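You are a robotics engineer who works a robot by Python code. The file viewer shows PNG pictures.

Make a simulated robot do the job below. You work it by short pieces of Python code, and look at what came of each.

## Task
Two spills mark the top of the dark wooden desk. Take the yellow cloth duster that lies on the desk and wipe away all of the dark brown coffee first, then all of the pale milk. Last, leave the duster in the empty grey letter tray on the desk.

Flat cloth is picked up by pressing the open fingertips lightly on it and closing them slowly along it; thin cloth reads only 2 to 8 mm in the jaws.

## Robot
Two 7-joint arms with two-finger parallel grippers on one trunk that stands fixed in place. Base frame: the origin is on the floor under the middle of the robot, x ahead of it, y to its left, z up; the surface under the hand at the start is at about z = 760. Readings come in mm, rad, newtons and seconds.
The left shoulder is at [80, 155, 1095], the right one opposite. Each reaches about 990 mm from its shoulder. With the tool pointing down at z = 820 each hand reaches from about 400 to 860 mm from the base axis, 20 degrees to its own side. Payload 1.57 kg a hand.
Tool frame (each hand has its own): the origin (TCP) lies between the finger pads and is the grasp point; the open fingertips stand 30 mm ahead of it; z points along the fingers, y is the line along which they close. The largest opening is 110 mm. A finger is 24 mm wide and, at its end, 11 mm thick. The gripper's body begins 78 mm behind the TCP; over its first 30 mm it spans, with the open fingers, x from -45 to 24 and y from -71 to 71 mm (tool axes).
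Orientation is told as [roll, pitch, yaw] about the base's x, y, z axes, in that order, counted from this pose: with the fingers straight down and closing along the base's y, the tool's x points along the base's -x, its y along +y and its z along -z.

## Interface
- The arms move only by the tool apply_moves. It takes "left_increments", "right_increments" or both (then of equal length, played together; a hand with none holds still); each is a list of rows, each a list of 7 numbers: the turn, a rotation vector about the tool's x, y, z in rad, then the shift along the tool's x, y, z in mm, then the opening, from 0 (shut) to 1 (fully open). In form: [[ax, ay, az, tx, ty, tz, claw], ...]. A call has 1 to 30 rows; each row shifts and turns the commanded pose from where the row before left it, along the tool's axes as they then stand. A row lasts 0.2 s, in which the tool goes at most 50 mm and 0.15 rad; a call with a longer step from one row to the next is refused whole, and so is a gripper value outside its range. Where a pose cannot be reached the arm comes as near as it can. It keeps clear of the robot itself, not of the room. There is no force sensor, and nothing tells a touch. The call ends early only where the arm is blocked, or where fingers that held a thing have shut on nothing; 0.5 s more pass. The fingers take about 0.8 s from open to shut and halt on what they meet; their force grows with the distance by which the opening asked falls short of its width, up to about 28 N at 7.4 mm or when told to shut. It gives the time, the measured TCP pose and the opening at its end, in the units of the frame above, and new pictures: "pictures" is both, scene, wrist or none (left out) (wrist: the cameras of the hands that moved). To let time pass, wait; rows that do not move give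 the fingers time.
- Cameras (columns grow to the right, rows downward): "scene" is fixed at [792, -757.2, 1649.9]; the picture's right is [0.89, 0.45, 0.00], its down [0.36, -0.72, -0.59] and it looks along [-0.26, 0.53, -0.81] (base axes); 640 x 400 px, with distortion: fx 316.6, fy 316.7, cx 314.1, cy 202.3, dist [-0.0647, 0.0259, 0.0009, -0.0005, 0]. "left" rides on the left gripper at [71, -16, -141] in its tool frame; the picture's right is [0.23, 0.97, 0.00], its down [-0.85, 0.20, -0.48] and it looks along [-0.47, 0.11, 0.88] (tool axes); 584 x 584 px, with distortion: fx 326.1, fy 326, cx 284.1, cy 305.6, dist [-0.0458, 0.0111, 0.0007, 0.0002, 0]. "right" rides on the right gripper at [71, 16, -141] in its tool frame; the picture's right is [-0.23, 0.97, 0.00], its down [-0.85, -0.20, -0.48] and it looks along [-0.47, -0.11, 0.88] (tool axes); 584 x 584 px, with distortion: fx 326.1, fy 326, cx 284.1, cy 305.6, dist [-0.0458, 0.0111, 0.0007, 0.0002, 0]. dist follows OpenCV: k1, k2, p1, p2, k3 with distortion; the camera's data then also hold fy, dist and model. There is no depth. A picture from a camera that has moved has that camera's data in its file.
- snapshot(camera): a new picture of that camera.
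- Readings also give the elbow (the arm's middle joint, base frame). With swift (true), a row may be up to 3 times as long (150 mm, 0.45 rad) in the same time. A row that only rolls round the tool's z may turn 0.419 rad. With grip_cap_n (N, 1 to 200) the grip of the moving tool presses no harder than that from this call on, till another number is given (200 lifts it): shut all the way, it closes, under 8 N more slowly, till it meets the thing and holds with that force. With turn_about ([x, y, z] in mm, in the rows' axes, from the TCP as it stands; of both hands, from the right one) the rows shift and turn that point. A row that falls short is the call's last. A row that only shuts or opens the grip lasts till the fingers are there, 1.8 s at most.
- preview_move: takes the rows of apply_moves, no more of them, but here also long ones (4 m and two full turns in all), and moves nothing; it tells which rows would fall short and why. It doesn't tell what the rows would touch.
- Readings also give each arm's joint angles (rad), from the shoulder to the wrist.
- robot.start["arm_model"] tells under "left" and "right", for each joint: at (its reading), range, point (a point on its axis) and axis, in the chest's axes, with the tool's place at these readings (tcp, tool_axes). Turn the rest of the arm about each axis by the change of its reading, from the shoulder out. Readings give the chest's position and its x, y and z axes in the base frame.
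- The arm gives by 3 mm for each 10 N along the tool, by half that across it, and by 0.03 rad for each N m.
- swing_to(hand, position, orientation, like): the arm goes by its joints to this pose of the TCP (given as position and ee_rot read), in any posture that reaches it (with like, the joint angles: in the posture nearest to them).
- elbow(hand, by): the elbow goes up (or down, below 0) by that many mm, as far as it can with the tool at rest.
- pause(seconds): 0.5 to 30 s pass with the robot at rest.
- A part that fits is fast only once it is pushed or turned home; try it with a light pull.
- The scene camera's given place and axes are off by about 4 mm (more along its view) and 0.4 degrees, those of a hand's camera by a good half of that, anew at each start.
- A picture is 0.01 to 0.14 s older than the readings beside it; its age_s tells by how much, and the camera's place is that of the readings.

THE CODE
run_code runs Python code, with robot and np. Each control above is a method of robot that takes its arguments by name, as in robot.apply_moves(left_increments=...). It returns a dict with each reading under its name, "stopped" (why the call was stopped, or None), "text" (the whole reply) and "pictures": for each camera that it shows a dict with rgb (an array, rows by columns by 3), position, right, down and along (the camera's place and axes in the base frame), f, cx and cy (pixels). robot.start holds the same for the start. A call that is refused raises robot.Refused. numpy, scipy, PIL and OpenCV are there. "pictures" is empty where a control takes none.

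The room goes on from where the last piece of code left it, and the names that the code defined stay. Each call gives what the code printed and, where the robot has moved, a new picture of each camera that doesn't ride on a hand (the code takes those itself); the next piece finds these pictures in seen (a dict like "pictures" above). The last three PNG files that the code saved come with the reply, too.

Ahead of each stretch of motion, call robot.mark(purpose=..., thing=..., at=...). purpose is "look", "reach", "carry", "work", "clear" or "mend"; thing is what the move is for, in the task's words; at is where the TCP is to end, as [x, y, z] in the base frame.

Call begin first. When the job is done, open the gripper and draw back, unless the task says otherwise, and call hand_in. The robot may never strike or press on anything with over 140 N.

Request:
begin()

```text
The code runs in /workdir/runs/start0.
clock: 0.0
left_position: [517.9, 205.5, 1103.4]
left_ee_rot: [0.0, 0.002, 0.0]
left_finger_gap: 110.0
left_joint angles: [-0.051, 0.176, -0.086, 1.861, -0.162, 1.103, 0.04]
left_elbow: [185.7, 214.5, 1471.1]
right_position: [587.9, -313.8, 1022.8]
right_ee_rot: [-0.001, 0.002, 0.0]
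right_finger_gap: 109.9
right_joint angles: [0.227, 0.438, -0.03, 1.663, -0.168, 1.005, -0.166]
right_elbow: [273.9, -256.4, 1423.3]
chest position: [83.3, 0.1, 1094.2]
chest axes: [[1.0, -0.0002, -0.0031], [0.0002, 1.0, 0.0002], [0.0031, -0.0002, 1.0]]
at 0 s; pictures: scene
```

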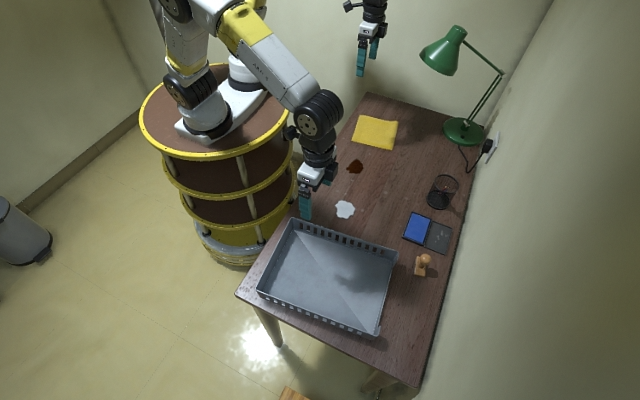

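```python
from PIL import Image
import cv2
print(robot.start.keys())
for k,v in robot.start.items():
    if k not in ('pictures',): print(k, v)
pics={}
for c in ['scene','left','right']:
    r=robot.snapshot(camera=c)
    p=r['pictures'][c]; pics[c]=p
    print(c,{k:v for k,v in p.items() if k!='rgb'})
    im=Image.fromarray(p['rgb'])
    if c=='scene':
        im=im.crop((220,60,520,400)).resize((1200,1360),Image.LANCZOS)
    else: im=im.resize((1168,1168),Image.LANCZOS)
    im.save(c+'0.png')
```

```text
dict_keys(['stopped', 'text', 'clock', 'left_position', 'left_ee_rot', 'left_finger_gap', 'left_joint angles', 'left_elbow', 'right_position', 'right_ee_rot', 'right_finger_gap', 'right_joint angles', 'right_elbow', 'chest position', 'chest axes', 'pictures', 'arm_model'])
stopped None
text clock: 0.0
left_position: [517.9, 205.5, 1103.4]
left_ee_rot: [0.0, 0.002, 0.0]
left_finger_gap: 110.0
left_joint angles: [-0.051, 0.176, -0.086, 1.861, -0.162, 1.103, 0.04]
left_elbow: [185.7, 214.5, 1471.1]
right_position: [587.9, -313.8, 1022.8]
right_ee_rot: [-0.001, 0.002, 0.0]
right_finger_gap: 109.9
right_joint angles: [0.227, 0.438, -0.03, 1.663, -0.168, 1.005, -0.166]
right_elbow: [273.9, -256.4, 1423.3]
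chest position: [83.3, 0.1, 1094.2]
chest axes: [[1.0, -0.0002, -0.0031], [0.0002, 1.0, 0.0002], [0.0031, -0.0002, 1.0]]
clock 0.0
left_position [517.9, 205.5, 1103.4]
left_ee_rot [0.0, 0.002, 0.0]
left_finger_gap 110.0
left_joint angles [-0.051, 0.176, -0.086, 1.861, -0.162, 1.103, 0.04]
left_elbow [185.7, 214.5, 1471.1]
right_position [587.9, -313.8, 1022.8]
right_ee_rot [-0.001, 0.002, 0.0]
right_finger_gap 109.9
right_joint angles [0.227, 0.438, -0.03, 1.663, -0.168, 1.005, -0.166]
right_elbow [273.9, -256.4, 1423.3]
chest position [83.3, 0.1, 1094.2]
chest axes [[1.0, -0.0002, -0.0031], [0.0002, 1.0, 0.0002], [0.0031, -0.0002, 1.0]]
arm_model {'left': {'at': [-0.05114, 0.17628, -0.08517, 1.86, -0.16232, 1.10392, 0.03997], 'range': [[-2.25147, 2.25147], [-1.46608, 2.05949], [-2.56563, 2.56563], [0.03491, 2.56563], [-2.86234, 2.86234], [-2.00713, 2.00713], [-3.00197, 3.00197]], 'point': [[-2.9, 131.3, -147.8], [-3.4, 155.3, 0.3], [16.9, 172.7, 114.9], [102.1, 213.7, 375.5], [218.8, 215.2, 360.0], [430.4, 206.7, 254.6], [430.7, 206.7, 184.6]], 'axis': [[-0.003, 0.1595, 0.9872], [0.0515, 0.9859, -0.1592], [-0.1721, -0.1482, -0.9739], [-0.0324, 0.9889, -0.1448], [-0.8945, 0.0359, 0.4455], [0.0401, 0.9992, -0.0001], [-0.0051, 0.0003, 1.0]], 'slides': [False, False, False, False, False, False, False], 'tcp': [431.6, 206.6, 11.6], 'tool_axes': [[-1.0, 0.0001, -0.0051], [0.0001, 1.0, -0.0003], [0.0051, -0.0003, -1.0]]}, 'right': {'at': [0.22777, 0.43773, -0.02967, 1.6633, -0.16808, 1.00479, -0.1665], 'range': [[-2.25147, 2.25147], [-1.46608, 2.05949], [-2.56563, 2.56563], [0.03491, 2.56563], [-2.86234, 2.86234], [-2.00713, 2.00713], [-3.00197, 3.00197]], 'point': [[-2.9, -130.9, -147.7], [-3.4, -154.7, 0.4], [44.9, -182.8, 104.0], [191.3, -254.6, 328.2], [303.1, -279.9, 301.1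], [500.6, -313.1, 175.3], [500.9, -313.1, 105.3]], 'axis': [[0.003, 0.1591, -0.9873], [0.2253, 0.9618, 0.1557], [0.4102, -0.2386, 0.8802], [0.2514, 0.9574, 0.1423], [0.8351, -0.1402, -0.532], [0.166, 0.9861, 0.0006], [0.0052, -0.0002, -1.0]], 'slides': [False, False, False, False, False, False, False], 'tcp': [501.8, -313.1, -67.7], 'tool_axes': [[-1.0, 0.0002, -0.0052], [0.0002, 1.0, -0.0002], [0.0052, -0.0002, -1.0]]}}
scene {'position': array([ 792. , -757.2, 1649.9]), 'right': array([0.8949, 0.4462, 0.    ]), 'down': array([ 0.3604, -0.7229, -0.5895]), 'along': array([-0.263 ,  0.5276, -0.8077]), 'f': 316.6, 'cx': 314.1, 'cy': 202.3, 'fy': 316.7, 'dist': array([-0.0647,  0.0259,  0.0009, -0.0005,  0.    ]), 'model': 'radial', 'age_s': 0.042}
left {'position': array([ 446.9,  189.8, 1244.5]), 'right': array([-2.258e-01,  9.742e-01,  4.000e-04]), 'down': array([0.8554, 0.1981, 0.4785]), 'along': array([ 0.466 ,  0.1085, -0.878 ]), 'f': 326.1, 'cx': 284.1, 'cy': 305.6, 'fy': 326.0, 'dist': array([-0.0458,  0.0111,  0.0007,  0.0002,  0.    ]), 'model': 'radial', 'age_s': 0.044}
right {'position': array([ 517.9, -296.1, 1164. ]), 'right': array([ 0.227 ,  0.9739, -0.0015]), 'down': array([ 0.8555, -0.1988,  0.4782]), 'along': array([ 0.4655, -0.1098, -0.8783]), 'f': 326.1, 'cx': 284.1, 'cy': 305.6, 'fy': 326.0, 'dist': array([-0.0458,  0.0111,  0.0007,  0.0002,  0.    ]), 'model': 'radial', 'age_s': 0.042}
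at 0 s; pictures: scene0.png, left0.png, right0.png
```

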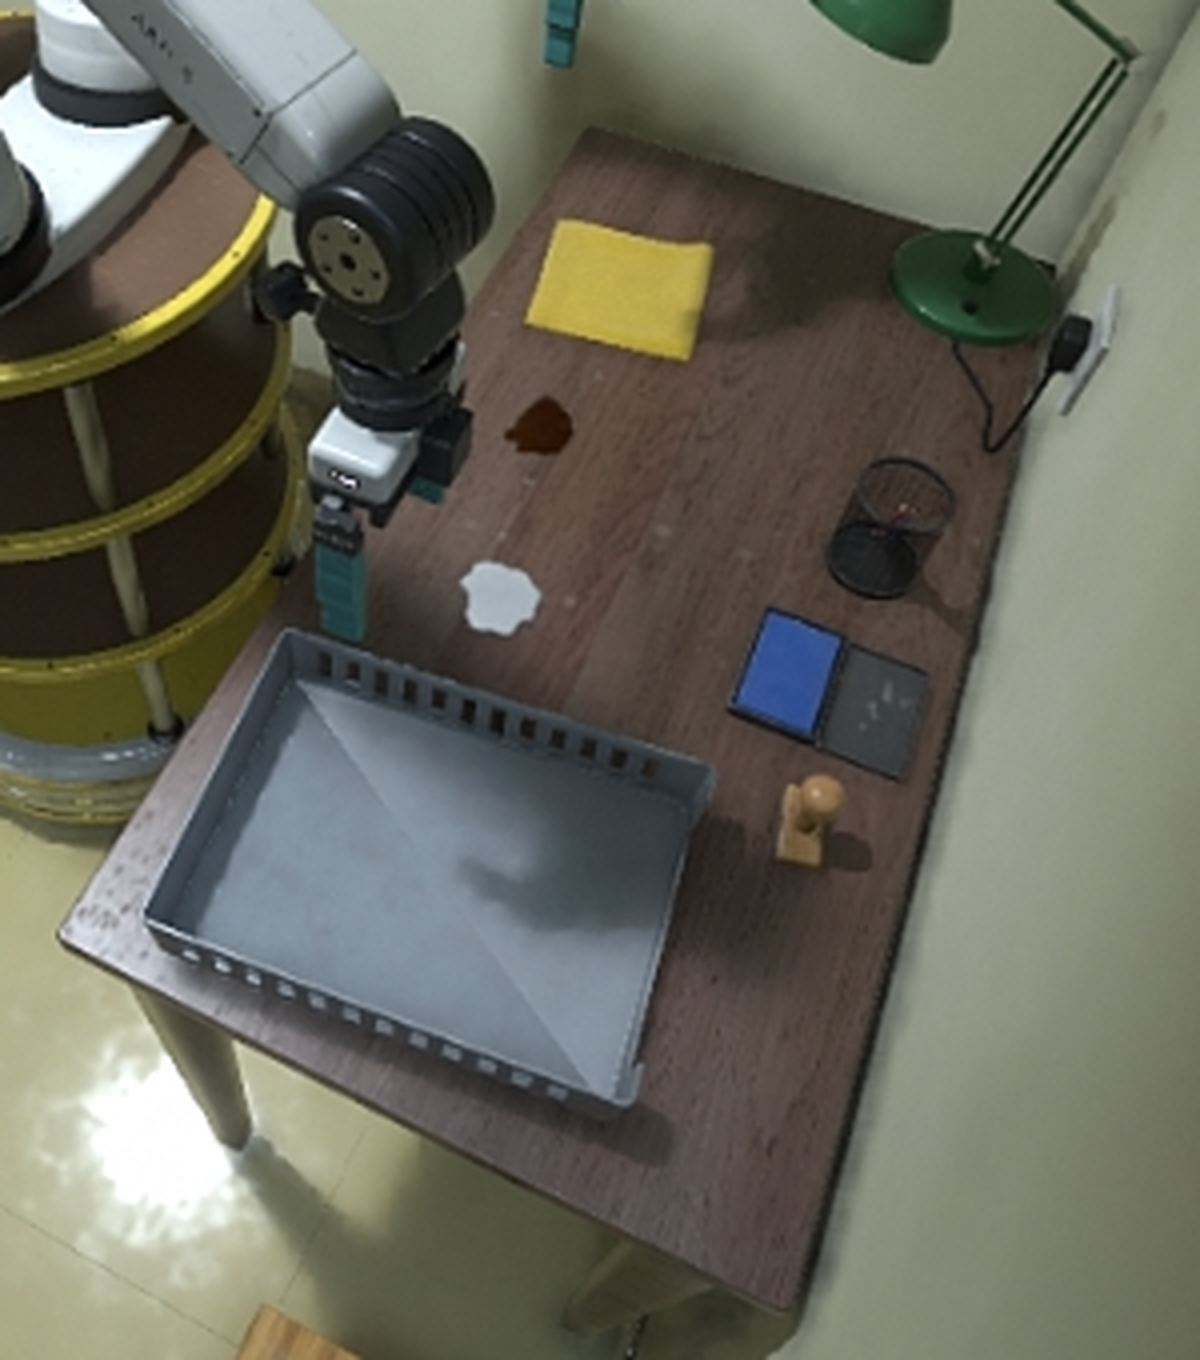

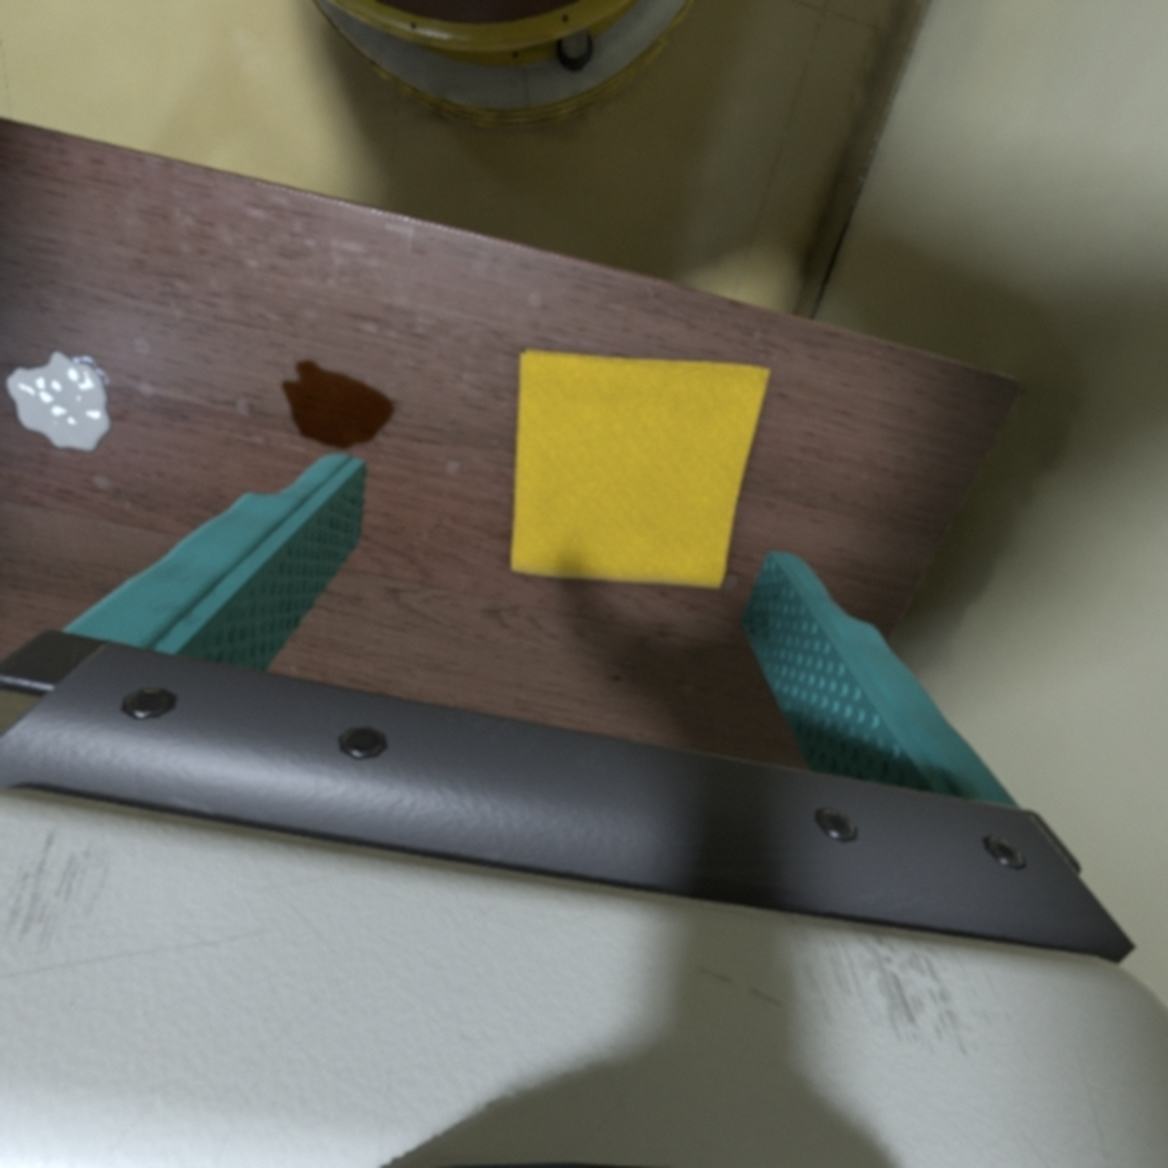

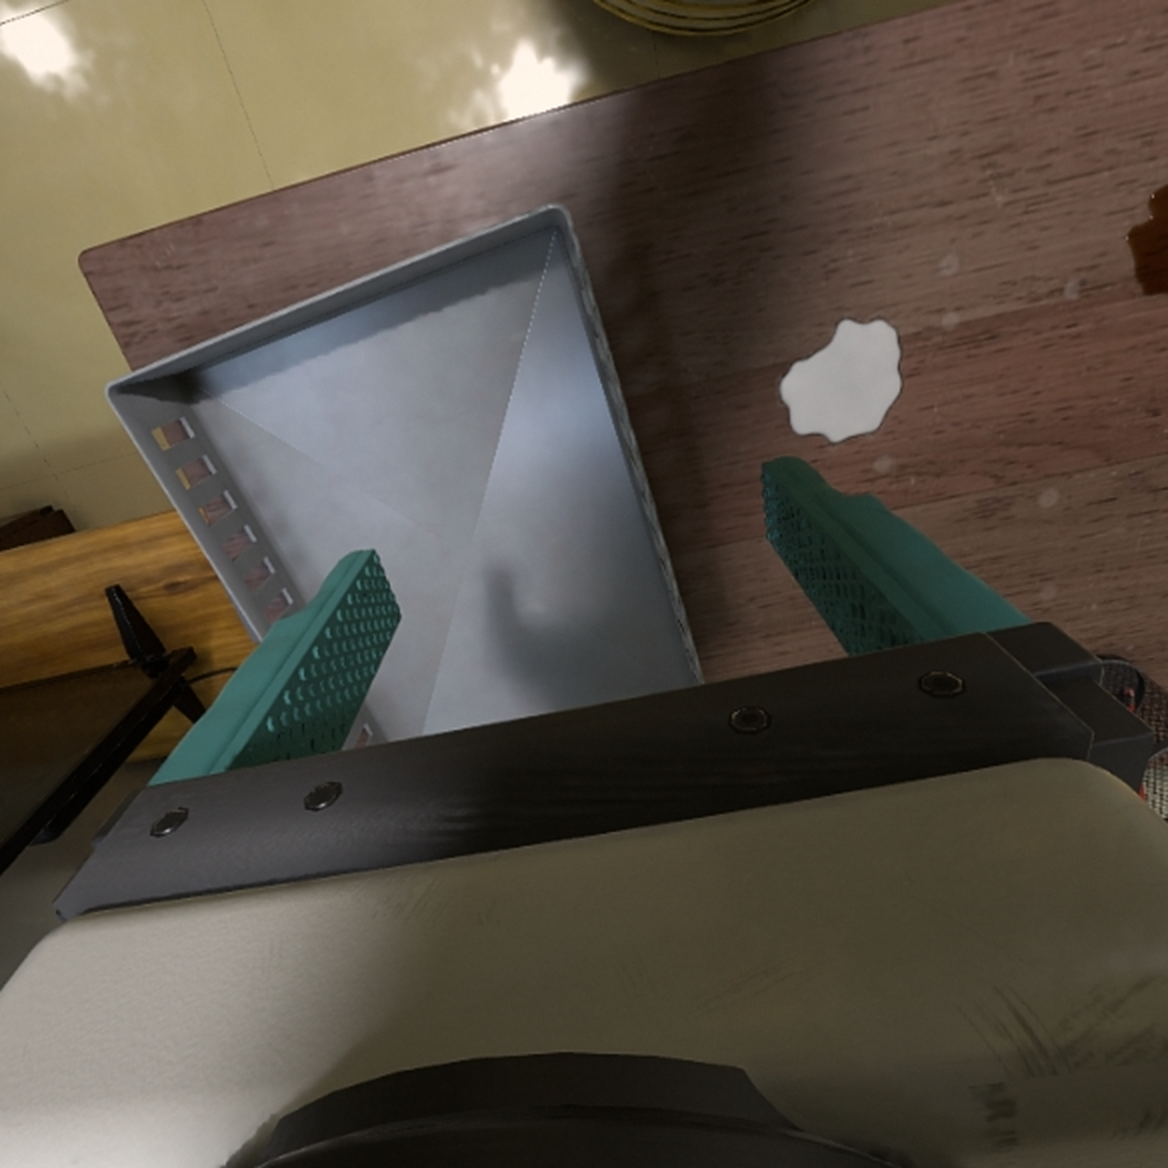

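```python
def Kof(p): return np.array([[p['f'],0,p['cx']],[0,p['fy'],p['cy']],[0,0,1.]])
def Rof(p): return np.array([p['right'],p['down'],p['along']])
def ray(p,u,v):
    x=cv2.undistortPoints(np.array([[[u,v]]],float),Kof(p),np.array(p['dist']))[0,0]
    d=Rof(p).T@np.array([x[0],x[1],1]); return np.array(p['position']),d/np.linalg.norm(d)
def onz(p,u,v,z=760):
    o,d=ray(p,u,v); return o+d*(z-o[2])/d[2]
def proj(p,P):
    P=np.atleast_2d(P).astype(float)
    c=(P-p['position'])@Rof(p).T
    x=c[:,0]/c[:,2];y=c[:,1]/c[:,2];r2=x*x+y*y
    k1,k2,p1,p2,k3=p['dist']
    s=1+k1*r2+k2*r2*r2
    xd=x*s+2*p1*x*y+p2*(r2+2*x*x); yd=y*s+p1*(r2+2*y*y)+2*p2*x*y
    return np.stack([p['f']*xd+p['cx'],p['fy']*yd+p['cy']],1)
def tri(*obs):
    A=np.zeros((3,3));b=np.zeros(3);rs=[]
    for p,u,v in obs:
        o,d=ray(p,u,v);M=np.eye(3)-np.outer(d,d);A+=M;b+=M@o;rs.append((o,M))
    X=np.linalg.solve(A,b)
    return X.round(1),[round(float(np.linalg.norm(M@(X-o))),1) for o,M in rs]
def top(p,z=760,x0=300,x1=950,y0=-600,y1=650,s=1,grid=50):
    # picture: up=+x, left=+y
    xs=np.arange(x1,x0,-1/s);ys=np.arange(y1,y0,-1/s)
    Y,X=np.meshgrid(ys,xs)
    uv=proj(p,np.stack([X.ravel(),Y.ravel(),np.full(X.size,z)],1)).reshape(*X.shape,2).astype(np.float32)
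    im=cv2.remap(np.ascontiguousarray(p['rgb']),uv[...,0],uv[...,1],cv2.INTER_CUBIC)
    if grid:
        ov=im.copy()
        for x in range(int(np.ceil(x0/grid)*grid),x1,grid):
            r=int((x1-x)*s);cv2.line(ov,(0,r),(im.shape[1],r),(0,255,255),1);cv2.putText(im,str(x),(2,r-2),0,0.4,(255,255,255),1);cv2.putText(ov,str(x),(2,r-2),0,0.4,(255,255,255),1)
        for y in range(int(np.ceil(y0/grid)*grid),y1,grid):
            c=int((y1-y)*s);cv2.line(ov,(c,0),(c,im.shape[0]),(0,255,255),1);cv2.putText(im,str(y),(c+2,12),0,0.4,(255,255,255),1);cv2.putText(ov,str(y),(c+2,12),0,0.4,(255,255,255),1)
        im=cv2.addWeighted(im,0.75,ov,0.25,0)
    return im
for c in pics: Image.fromarray(top(pics[c])).save('top_'+c+'.png')
S,L,Rr=pics['scene'],pics['left'],pics['right']
def sc(u,v): return (S,220+(u+.5)/4-.5,60+(v+.5)/4-.5)
def lf(u,v): return (L,(u+.5)/2-.5,(v+.5)/2-.5)
def rt(u,v): return (Rr,(u+.5)/2-.5,(v+.5)/2-.5)
print('cloth',tri(sc(527,322),lf(522,351)),tri(sc(560,220),lf(769,369)),tri(sc(712,243),lf(722,587)),tri(sc(690,361),lf(512,570)))
print('milk',tri(sc(500,598),lf(60,402),rt(845,382)))
print('coffee',tri(sc(542,427),lf(337,406)))
print('desk corner',tri(sc(588,128),lf(1022,380)),tri(sc(58,934),rt(80,254)))
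```

```text
cloth (array([504.1, 169.4, 765.6]), [4.5, 4.5]) (array([475. , 339.5, 764.3]), [6.1, 6.1]) (array([637.8, 356.5, 782.9]), [5.3, 5.3]) (array([669.5, 193.4, 765. ]), [4.9, 4.9])
milk (array([ 613.4, -154. ,  764.1]), [5.2, 2.2, 3.2])
coffee (array([570.9,  45.6, 762. ]), [4.6, 4.6])
desk corner (array([438.8, 523.6, 758.2]), [5.7, 5.7]) (array([ 442.3, -568.1,  752. ]), [5.1, 5.1])
at 0 s; pictures: top_scene.png, top_left.png, top_right.png
```

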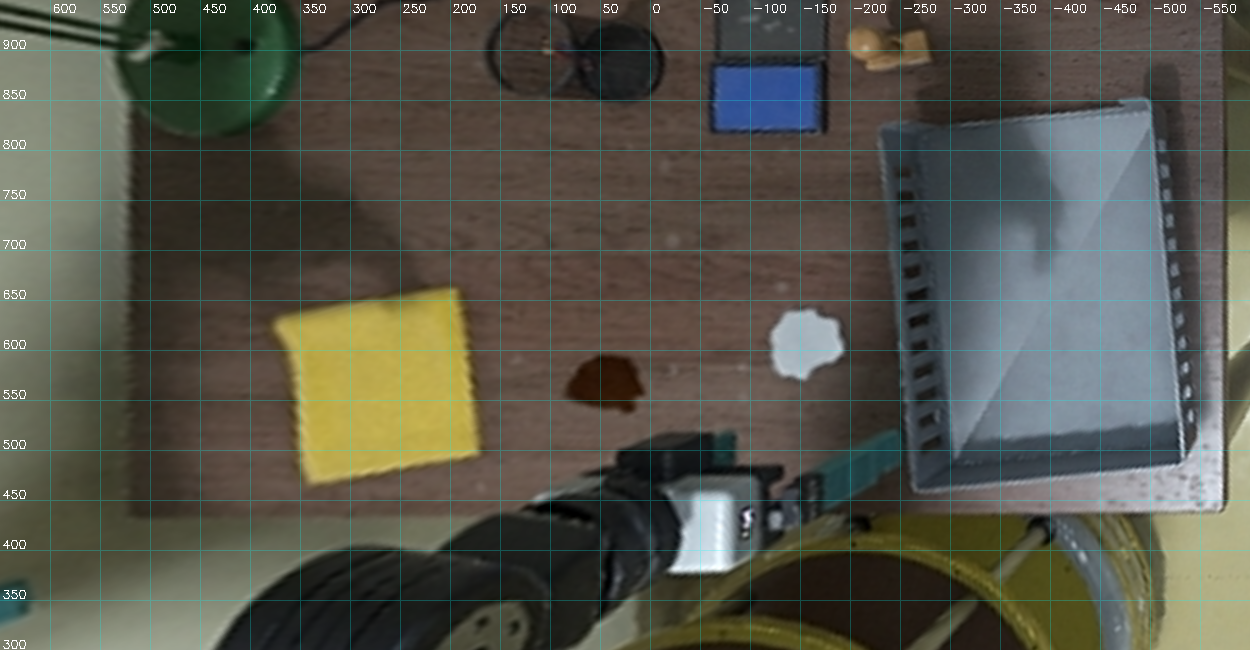

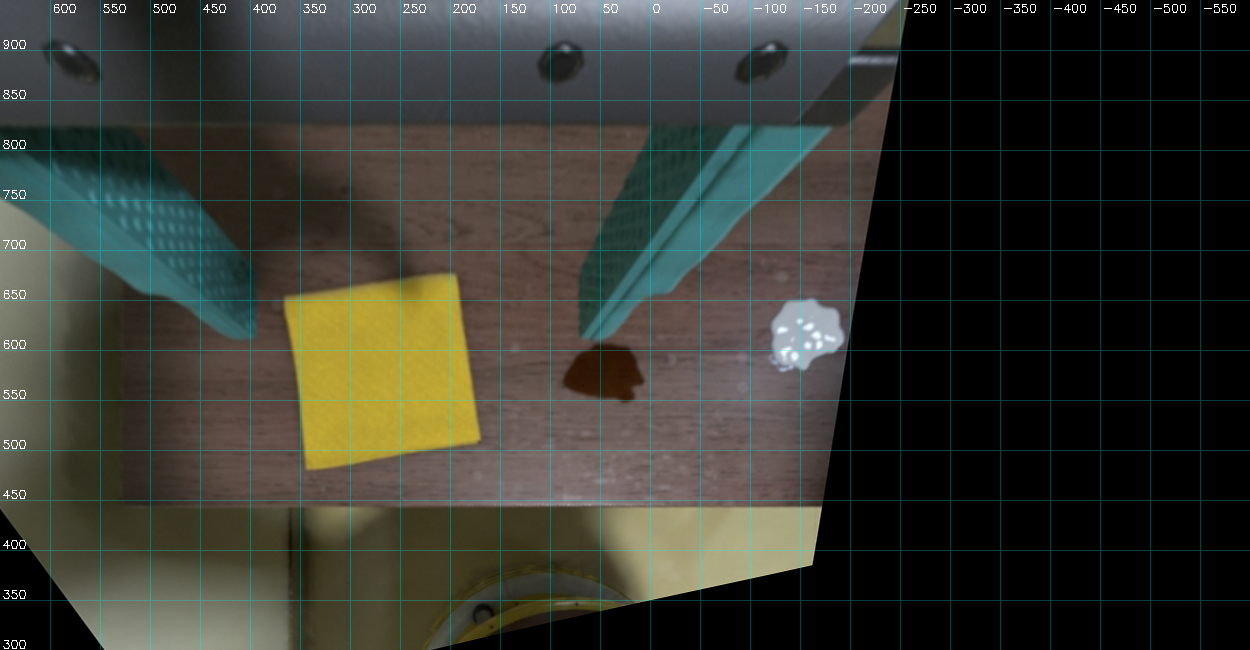

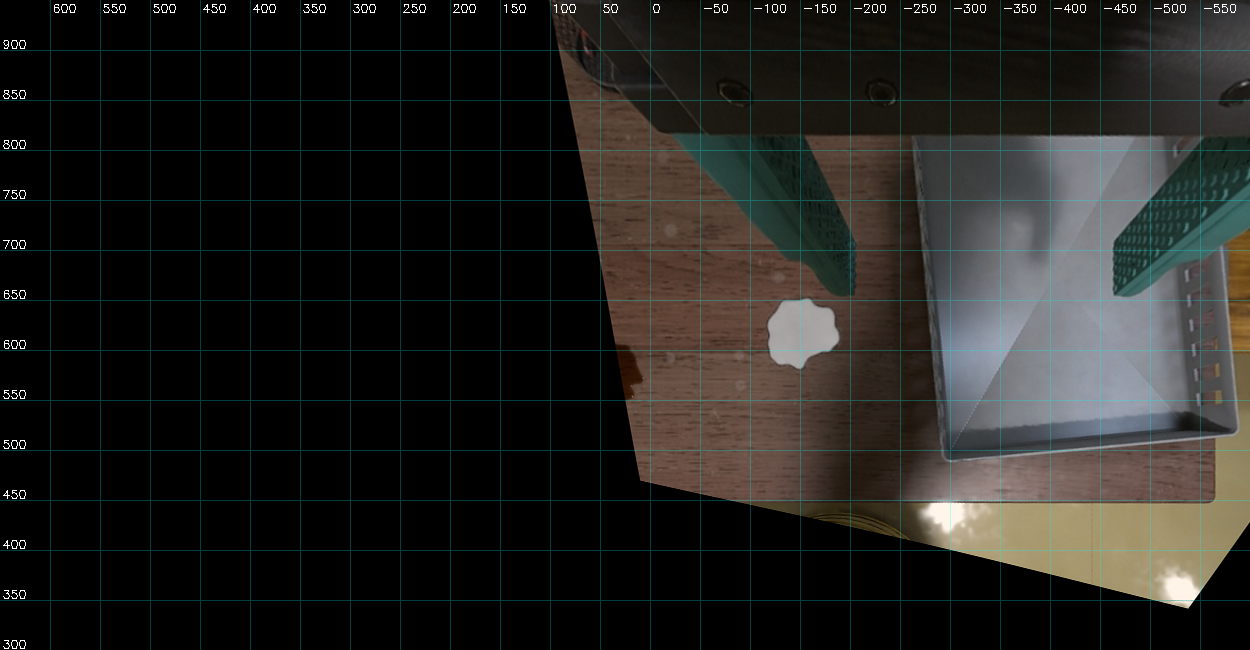

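```python
from scipy.spatial.transform import Rotation as Rot, Slerp
Image.fromarray(S['rgb']).crop((330,0,530,170)).resize((1200,1020),Image.LANCZOS).save('lamp.png')
rgb=S['rgb'].astype(int)
m=(rgb[...,1]>rgb[...,0]+15)&(rgb[...,1]>rgb[...,2]+8)
vs,us=np.nonzero(m[15:85,410:470]);us+=410;vs+=15
for dep in (900,1000,1100,1200):
    P=[]
    for u,v in zip(us,vs):
        o,d=ray(S,u,v);P.append(o+d*dep/(d@S['along']))
    P=np.array(P);print(dep,P.min(0).round(),P.max(0).round(),P[P[:,0].argmin()].round())
print('tray rim',tri(sc(285,631),rt(562,206)),tri(sc(146,915),rt(107,387)))
for uv in [(714,765),(634,1104)]: print(onz(*sc(*uv),z=820))
print('tray floor',tri(sc(300,680),rt(556,232)))
R0=np.diag([-1.,1,-1])
def Rrpy(r,p,y): return Rot.from_euler('xyz',[r,p,y]).as_matrix()@R0
cmd={h:[np.array(robot.start[h+'_position'],float),Rrpy(*robot.start[h+'_ee_rot']),1.0] for h in ('left','right')}
def rows_from(start,poses):
    p,R=start[0],start[1];rows=[]
    for q,Q,g in poses:
        rows.append([*map(float,Rot.from_matrix(R.T@Q).as_rotvec()),*map(float,R.T@(np.array(q)-p)),float(g)])
        p,R=np.array(q,float),Q
    return rows
ps=[([574,270,792],Rrpy(0,0,.15),.7),([577,46,792],Rrpy(0,0,0),0),([616,-210,792],Rrpy(0,0,0),0)]
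print(robot.preview_move(left_increments=rows_from(cmd['left'],ps))['text'])
ps+=[([616,-210,950],Rrpy(0,0,0),0),([630,-400,950],Rrpy(-.15,-.15,0),0),([630,-400,820],Rrpy(-.15,-.15,0),0)]
pr=[([470,-600,1060],Rrpy(0,0,0),1)]*len(ps)
print(robot.preview_move(left_increments=rows_from(cmd['left'],ps),right_increments=rows_from(cmd['right'],pr))['text'])
```

```text
900 [ 678.  150. 1143.] [ 781.  282. 1229.] [ 678.  167. 1177.]
1000 [ 665.  251. 1086.] [ 780.  397. 1182.] [ 665.  270. 1124.]
1100 [ 653.  351. 1030.] [ 778.  513. 1136.] [ 653.  373. 1072.]
1200 [640. 452. 973.] [ 777.  628. 1089.] [ 640.  476. 1019.]
tray rim (array([ 489.1, -297.7,  821.3]), [6.7, 6.7]) (array([ 513.6, -543.8,  819.6]), [3.8, 3.8])
[ 821.12287321 -262.85289948  820.        ]
[ 849.97316295 -513.4856973   820.        ]
tray floor (array([ 498.6, -302.1,  761.2]), [4.1, 4.1])
left hand would fall short: row 3 (row 3: the arm would meet the other arm; short by 7.0 mm and 0.0 rad; no clear posture reaches the last pose from here; it does with the tool turned by [-0.262, 0.0, 0.0] rad about the base axes)
every row is in reach
at 0 s; pictures: scene, lamp.png
```

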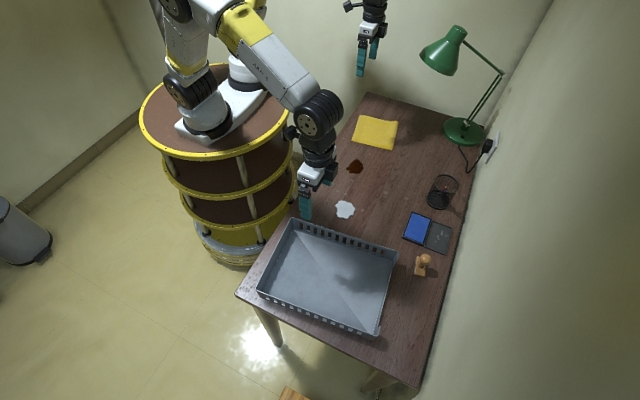

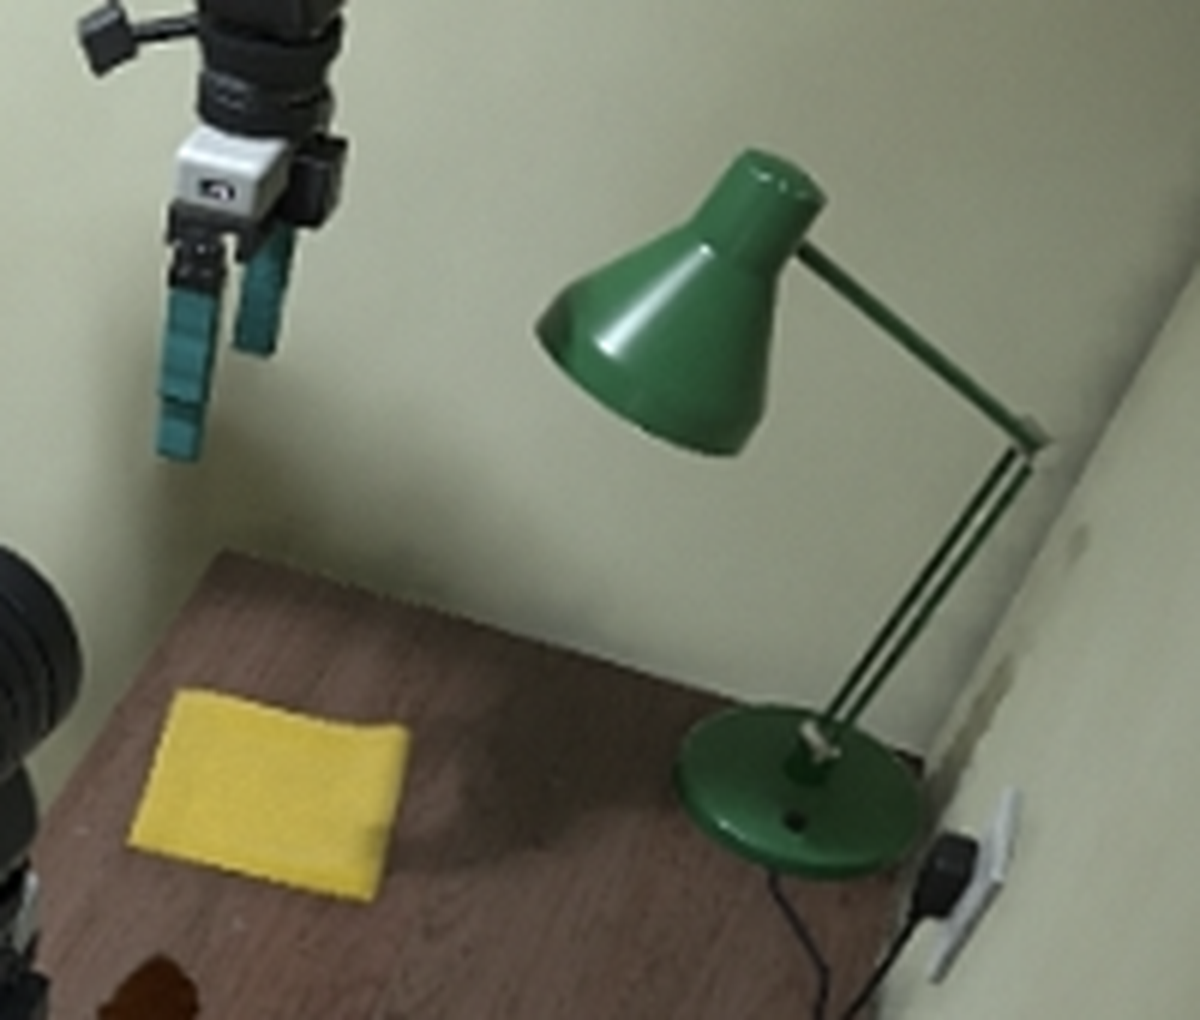

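```python
def ease(t): return 0.5-0.5*np.cos(np.pi*t)
def seg(a,b,n,e=ease):
    sl=Slerp([0,1],Rot.from_matrix([a[1],b[1]]))
    out=[]
    for i in range(1,n+1):
        s=float(np.clip(e(i/n),0,1))
        out.append((np.array(a[0],float)*(1-s)+np.array(b[0],float)*s,sl(s).as_matrix(),a[2]*(1-s)+b[2]*s))
    return out
lin=lambda t:t
def go(left=None,right=None,pictures='both',**kw):
    args={}
    if left: args['left_increments']=rows_from(cmd['left'],left)
    if right: args['right_increments']=rows_from(cmd['right'],right)
    r=robot.apply_moves(pictures=pictures,**args,**kw)
    if left: cmd['left']=[np.array(left[-1][0],float),left[-1][1],left[-1][2]]
    if right: cmd['right']=[np.array(right[-1][0],float),right[-1][1],right[-1][2]]
    print('t',r['clock'],'stopped',r['stopped'],'cmd',cmd['left'][0].round(1),'meas',r['left_position'],r['left_ee_rot'],'gap',r['left_finger_gap'])
    return r
def save(p,name,s=2,crop=None):
    im=Image.fromarray(p['rgb'])
    if crop: im=im.crop(crop)
    im.resize((int(im.width*s),int(im.height*s)),Image.LANCZOS).save(name)
robot.mark(purpose='reach',thing='yellow cloth duster',at=[575,268,835])
r=go(left=seg(cmd['left'],([575,268,835],Rrpy(0,0,.15),.75),10),right=seg(cmd['right'],([490,-560,1050],Rrpy(.35,0,0),1),10))
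L1=r['pictures']['left'];R1=r['pictures']['right'];S1=r['pictures']['scene']
save(L1,'l.png');save(R1,'r.png');save(S1,'s.png',4,(260,20,520,280))
```

```text
t 3.4 stopped None cmd [575. 268. 835.] meas [575.8, 270.6, 834.4] [0.005, -0.003, 0.149] gap 81.8
at 3 s; pictures: scene, l.png, r.png, s.png
```

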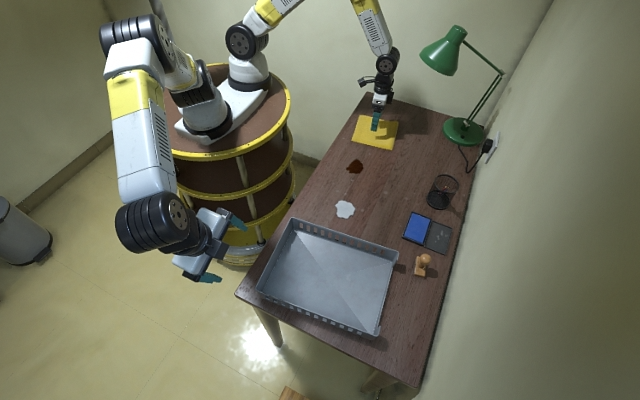

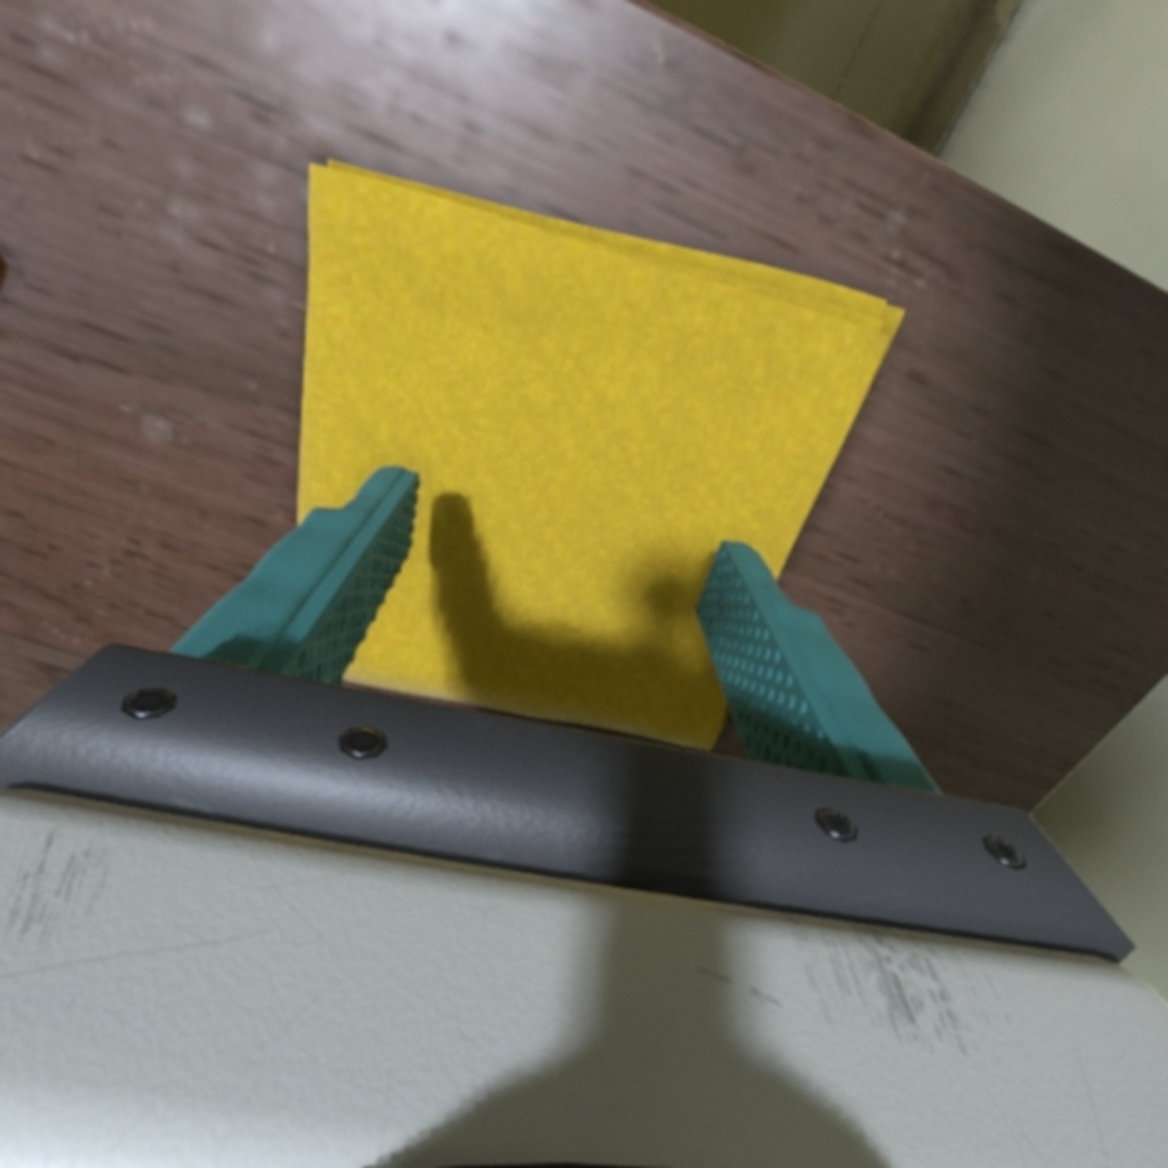

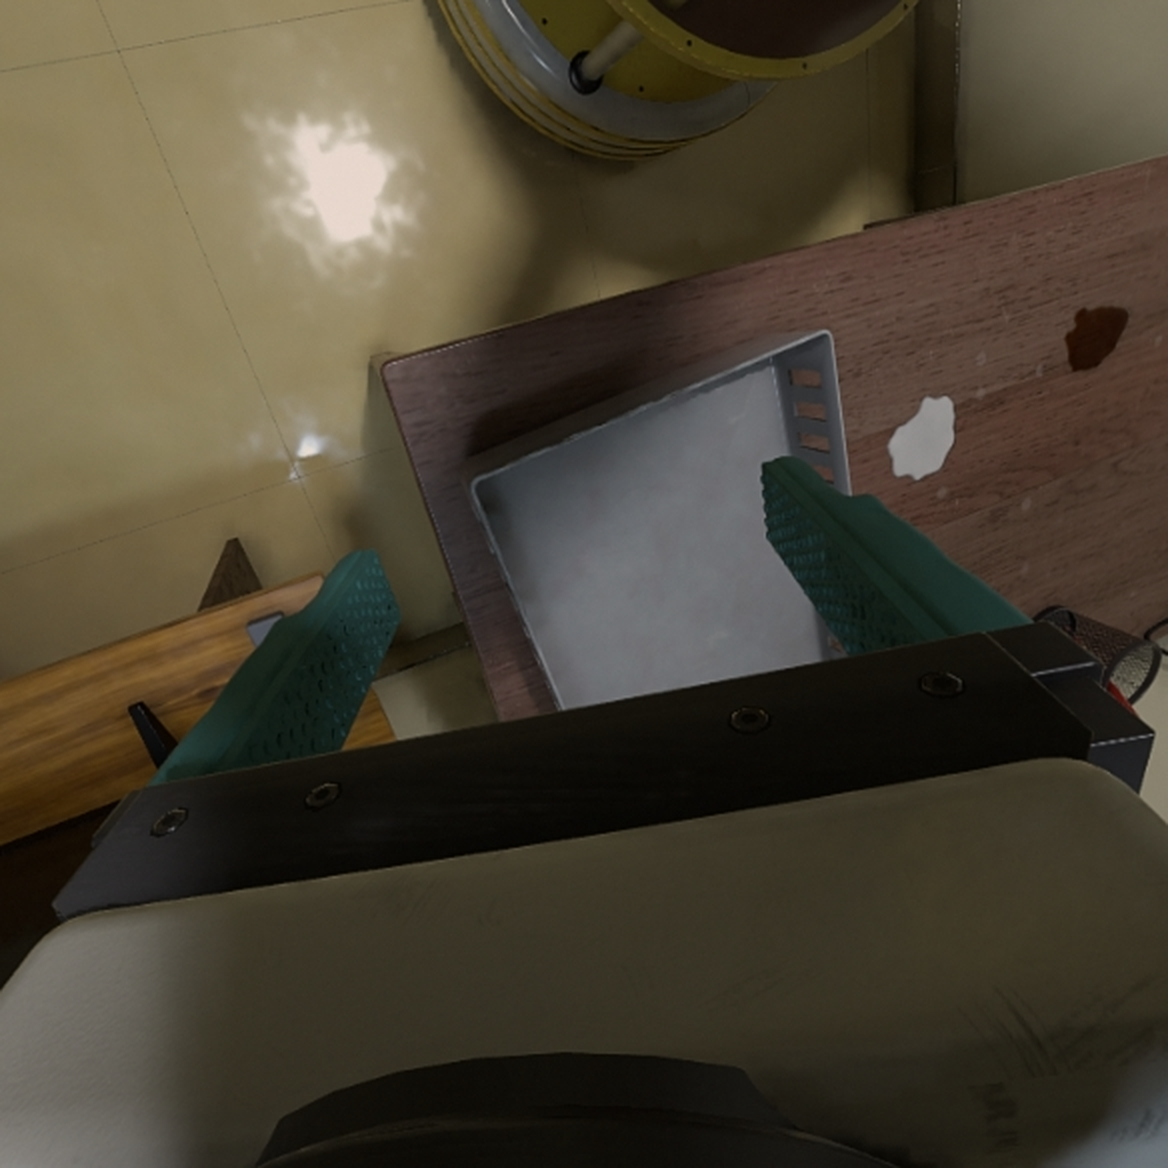

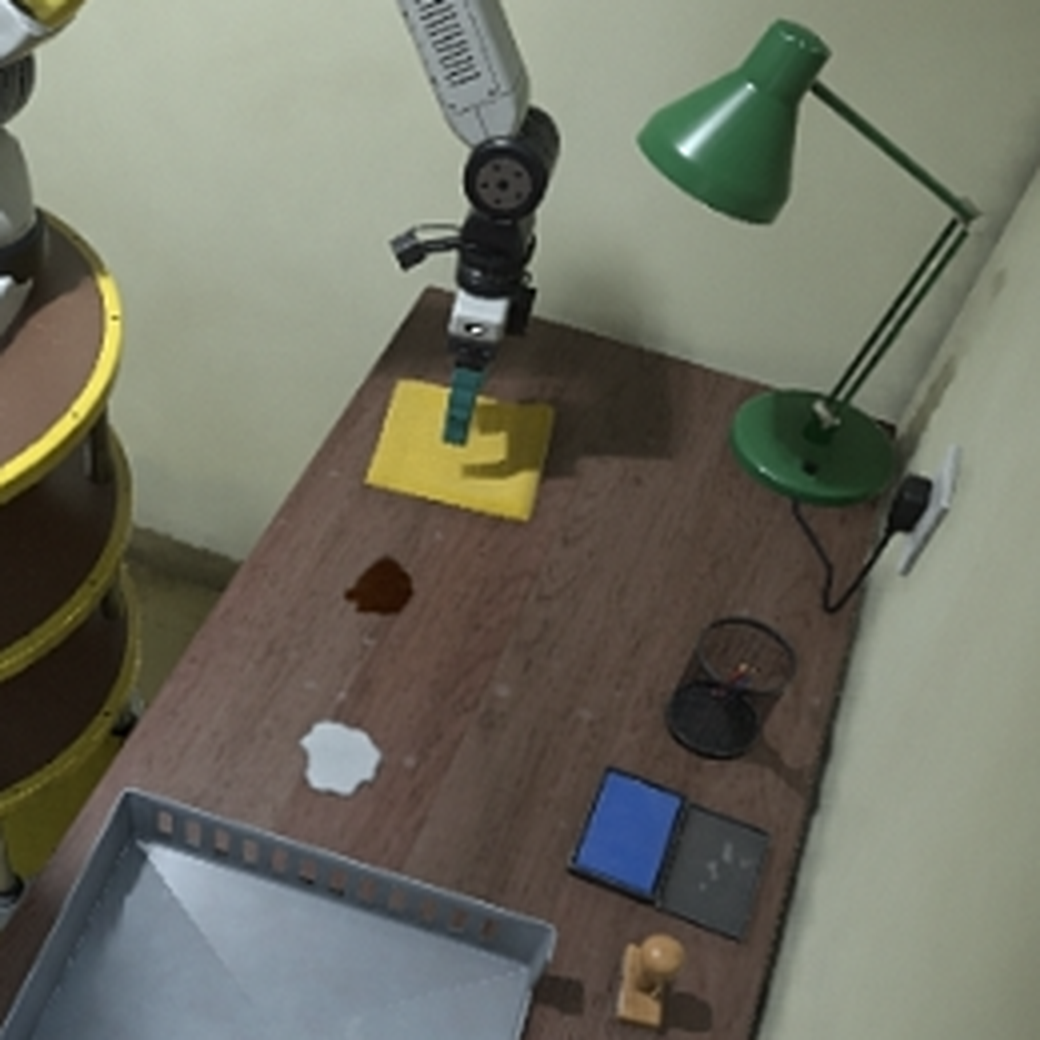

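```python
r=robot.snapshot(camera='left');L1=r['pictures']['left'];print(r['text'])
def h2(p,u,v): return (p,(u+.5)/2-.5,(v+.5)/2-.5)
print(tri(h2(L1,310,164),lf(521,353)),tri(h2(L1,905,311),lf(770,370)),tri(h2(L1,155,427),lf(453,466)))
a=top(L1,760,420,720,100,420,3);b=top(L,760,420,720,100,420,3)
Image.fromarray(np.hstack([a,b])).save('t.png')
# plane sweep on desk texture
def hp(im):
    g=cv2.cvtColor(im,cv2.COLOR_RGB2GRAY).astype(np.float32);return cv2.GaussianBlur(g,(0,0),1.5)-cv2.GaussianBlur(g,(0,0),6)
for z in range(750,772,2):
    A=hp(top(L1,z,455,620,95,160,1,0));B=hp(top(L,z,445,630,85,170,1,0))
    m=cv2.matchTemplate(B,A,cv2.TM_CCOEFF_NORMED);o1=(round(m.max(),2),np.array(np.unravel_index(m.argmax(),m.shape))-10)
    A=hp(top(L1,z,455,590,375,470,1,0));B=hp(top(L,z,445,600,365,480,1,0))
    m=cv2.matchTemplate(B,A,cv2.TM_CCOEFF_NORMED);print(z,o1,round(m.max(),2),np.array(np.unravel_index(m.argmax(),m.shape))-10)
save(L1,'l.png',4,(130,60,470,220))
```

```text
taken
(array([509.8, 170.7, 770.1]), [0.6, 0.6]) (array([480.8, 343.8, 762. ]), [0.4, 0.4]) (array([599.3, 136.7, 766.9]), [0.1, 0.1])
750 (np.float32(0.23), array([ 1, -6])) 0.29 [0 3]
752 (np.float32(0.24), array([ 1, -5])) 0.28 [0 3]
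754 (np.float32(0.25), array([ 1, -4])) 0.28 [0 2]
756 (np.float32(0.26), array([ 1, -3])) 0.28 [0 2]
758 (np.float32(0.26), array([ 1, -2])) 0.27 [0 1]
760 (np.float32(0.27), array([ 1, -2])) 0.27 [0 0]
762 (np.float32(0.28), array([ 1, -1])) 0.26 [0 0]
764 (np.float32(0.28), array([1, 0])) 0.25 [ 0 -1]
766 (np.float32(0.29), array([0, 1])) 0.24 [ 1 -1]
768 (np.float32(0.29), array([0, 2])) 0.23 [ 1 -2]
770 (np.float32(0.29), array([1, 2])) 0.21 [ 1 -2]
at 3 s; pictures: t.png, l.png
```

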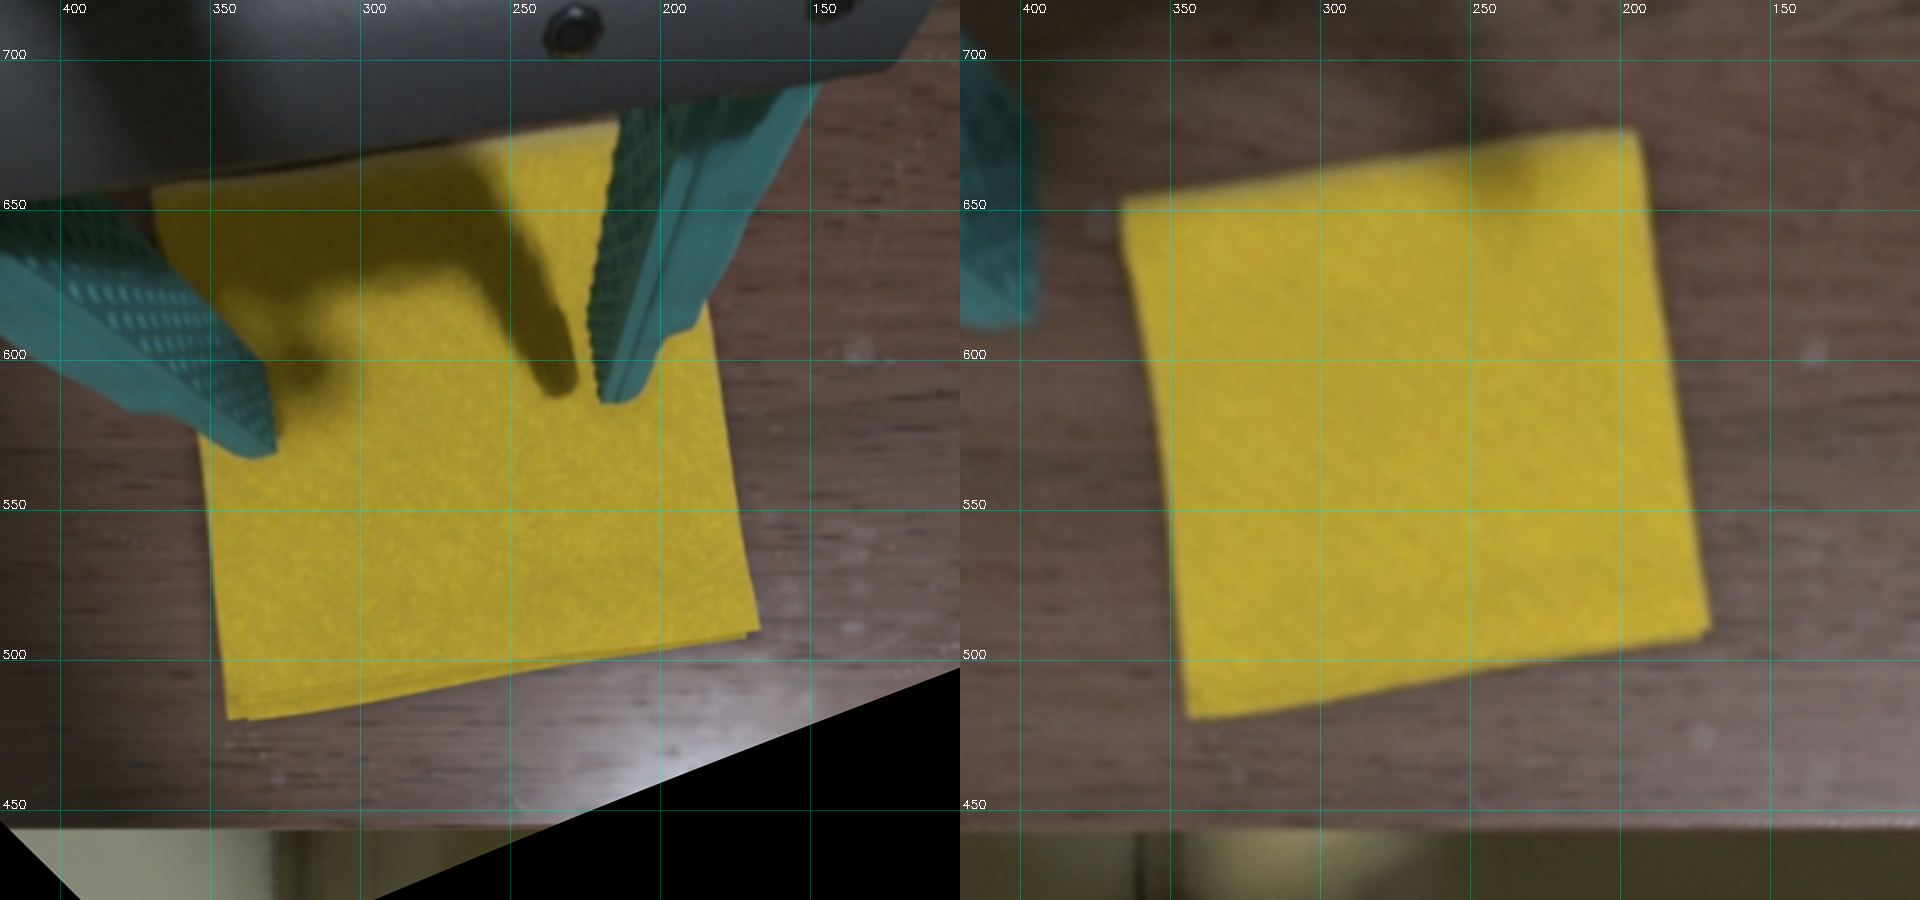

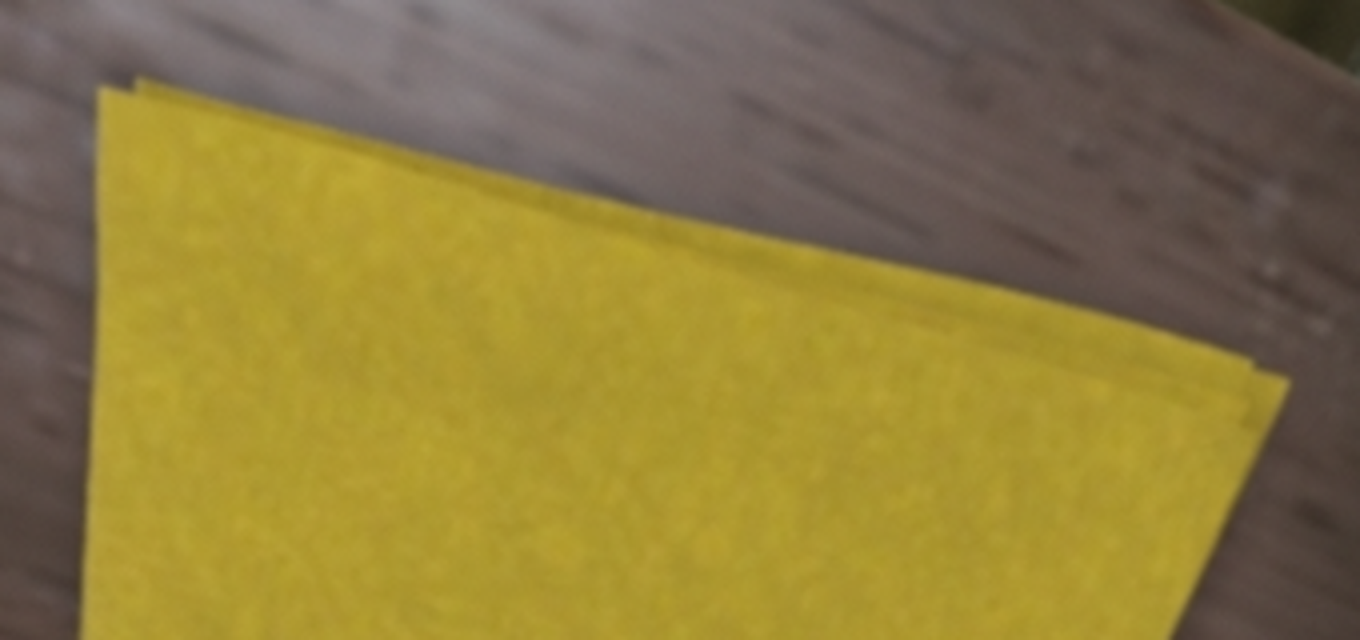

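```python
robot.mark(purpose='reach',thing='yellow cloth duster',at=[583,267,792])
r=go(left=seg(cmd['left'],([583,267,792],Rrpy(0,0,.15),.82),6))
save(r['pictures']['left'],'l.png');save(r['pictures']['scene'],'s.png',6,(320,60,460,200))
```

```text
t 5.0 stopped None cmd [583. 267. 792.] meas [582.0, 270.0, 793.5] [0.004, 0.0, 0.153] gap 90.1
at 5 s; pictures: scene, l.png, s.png
```

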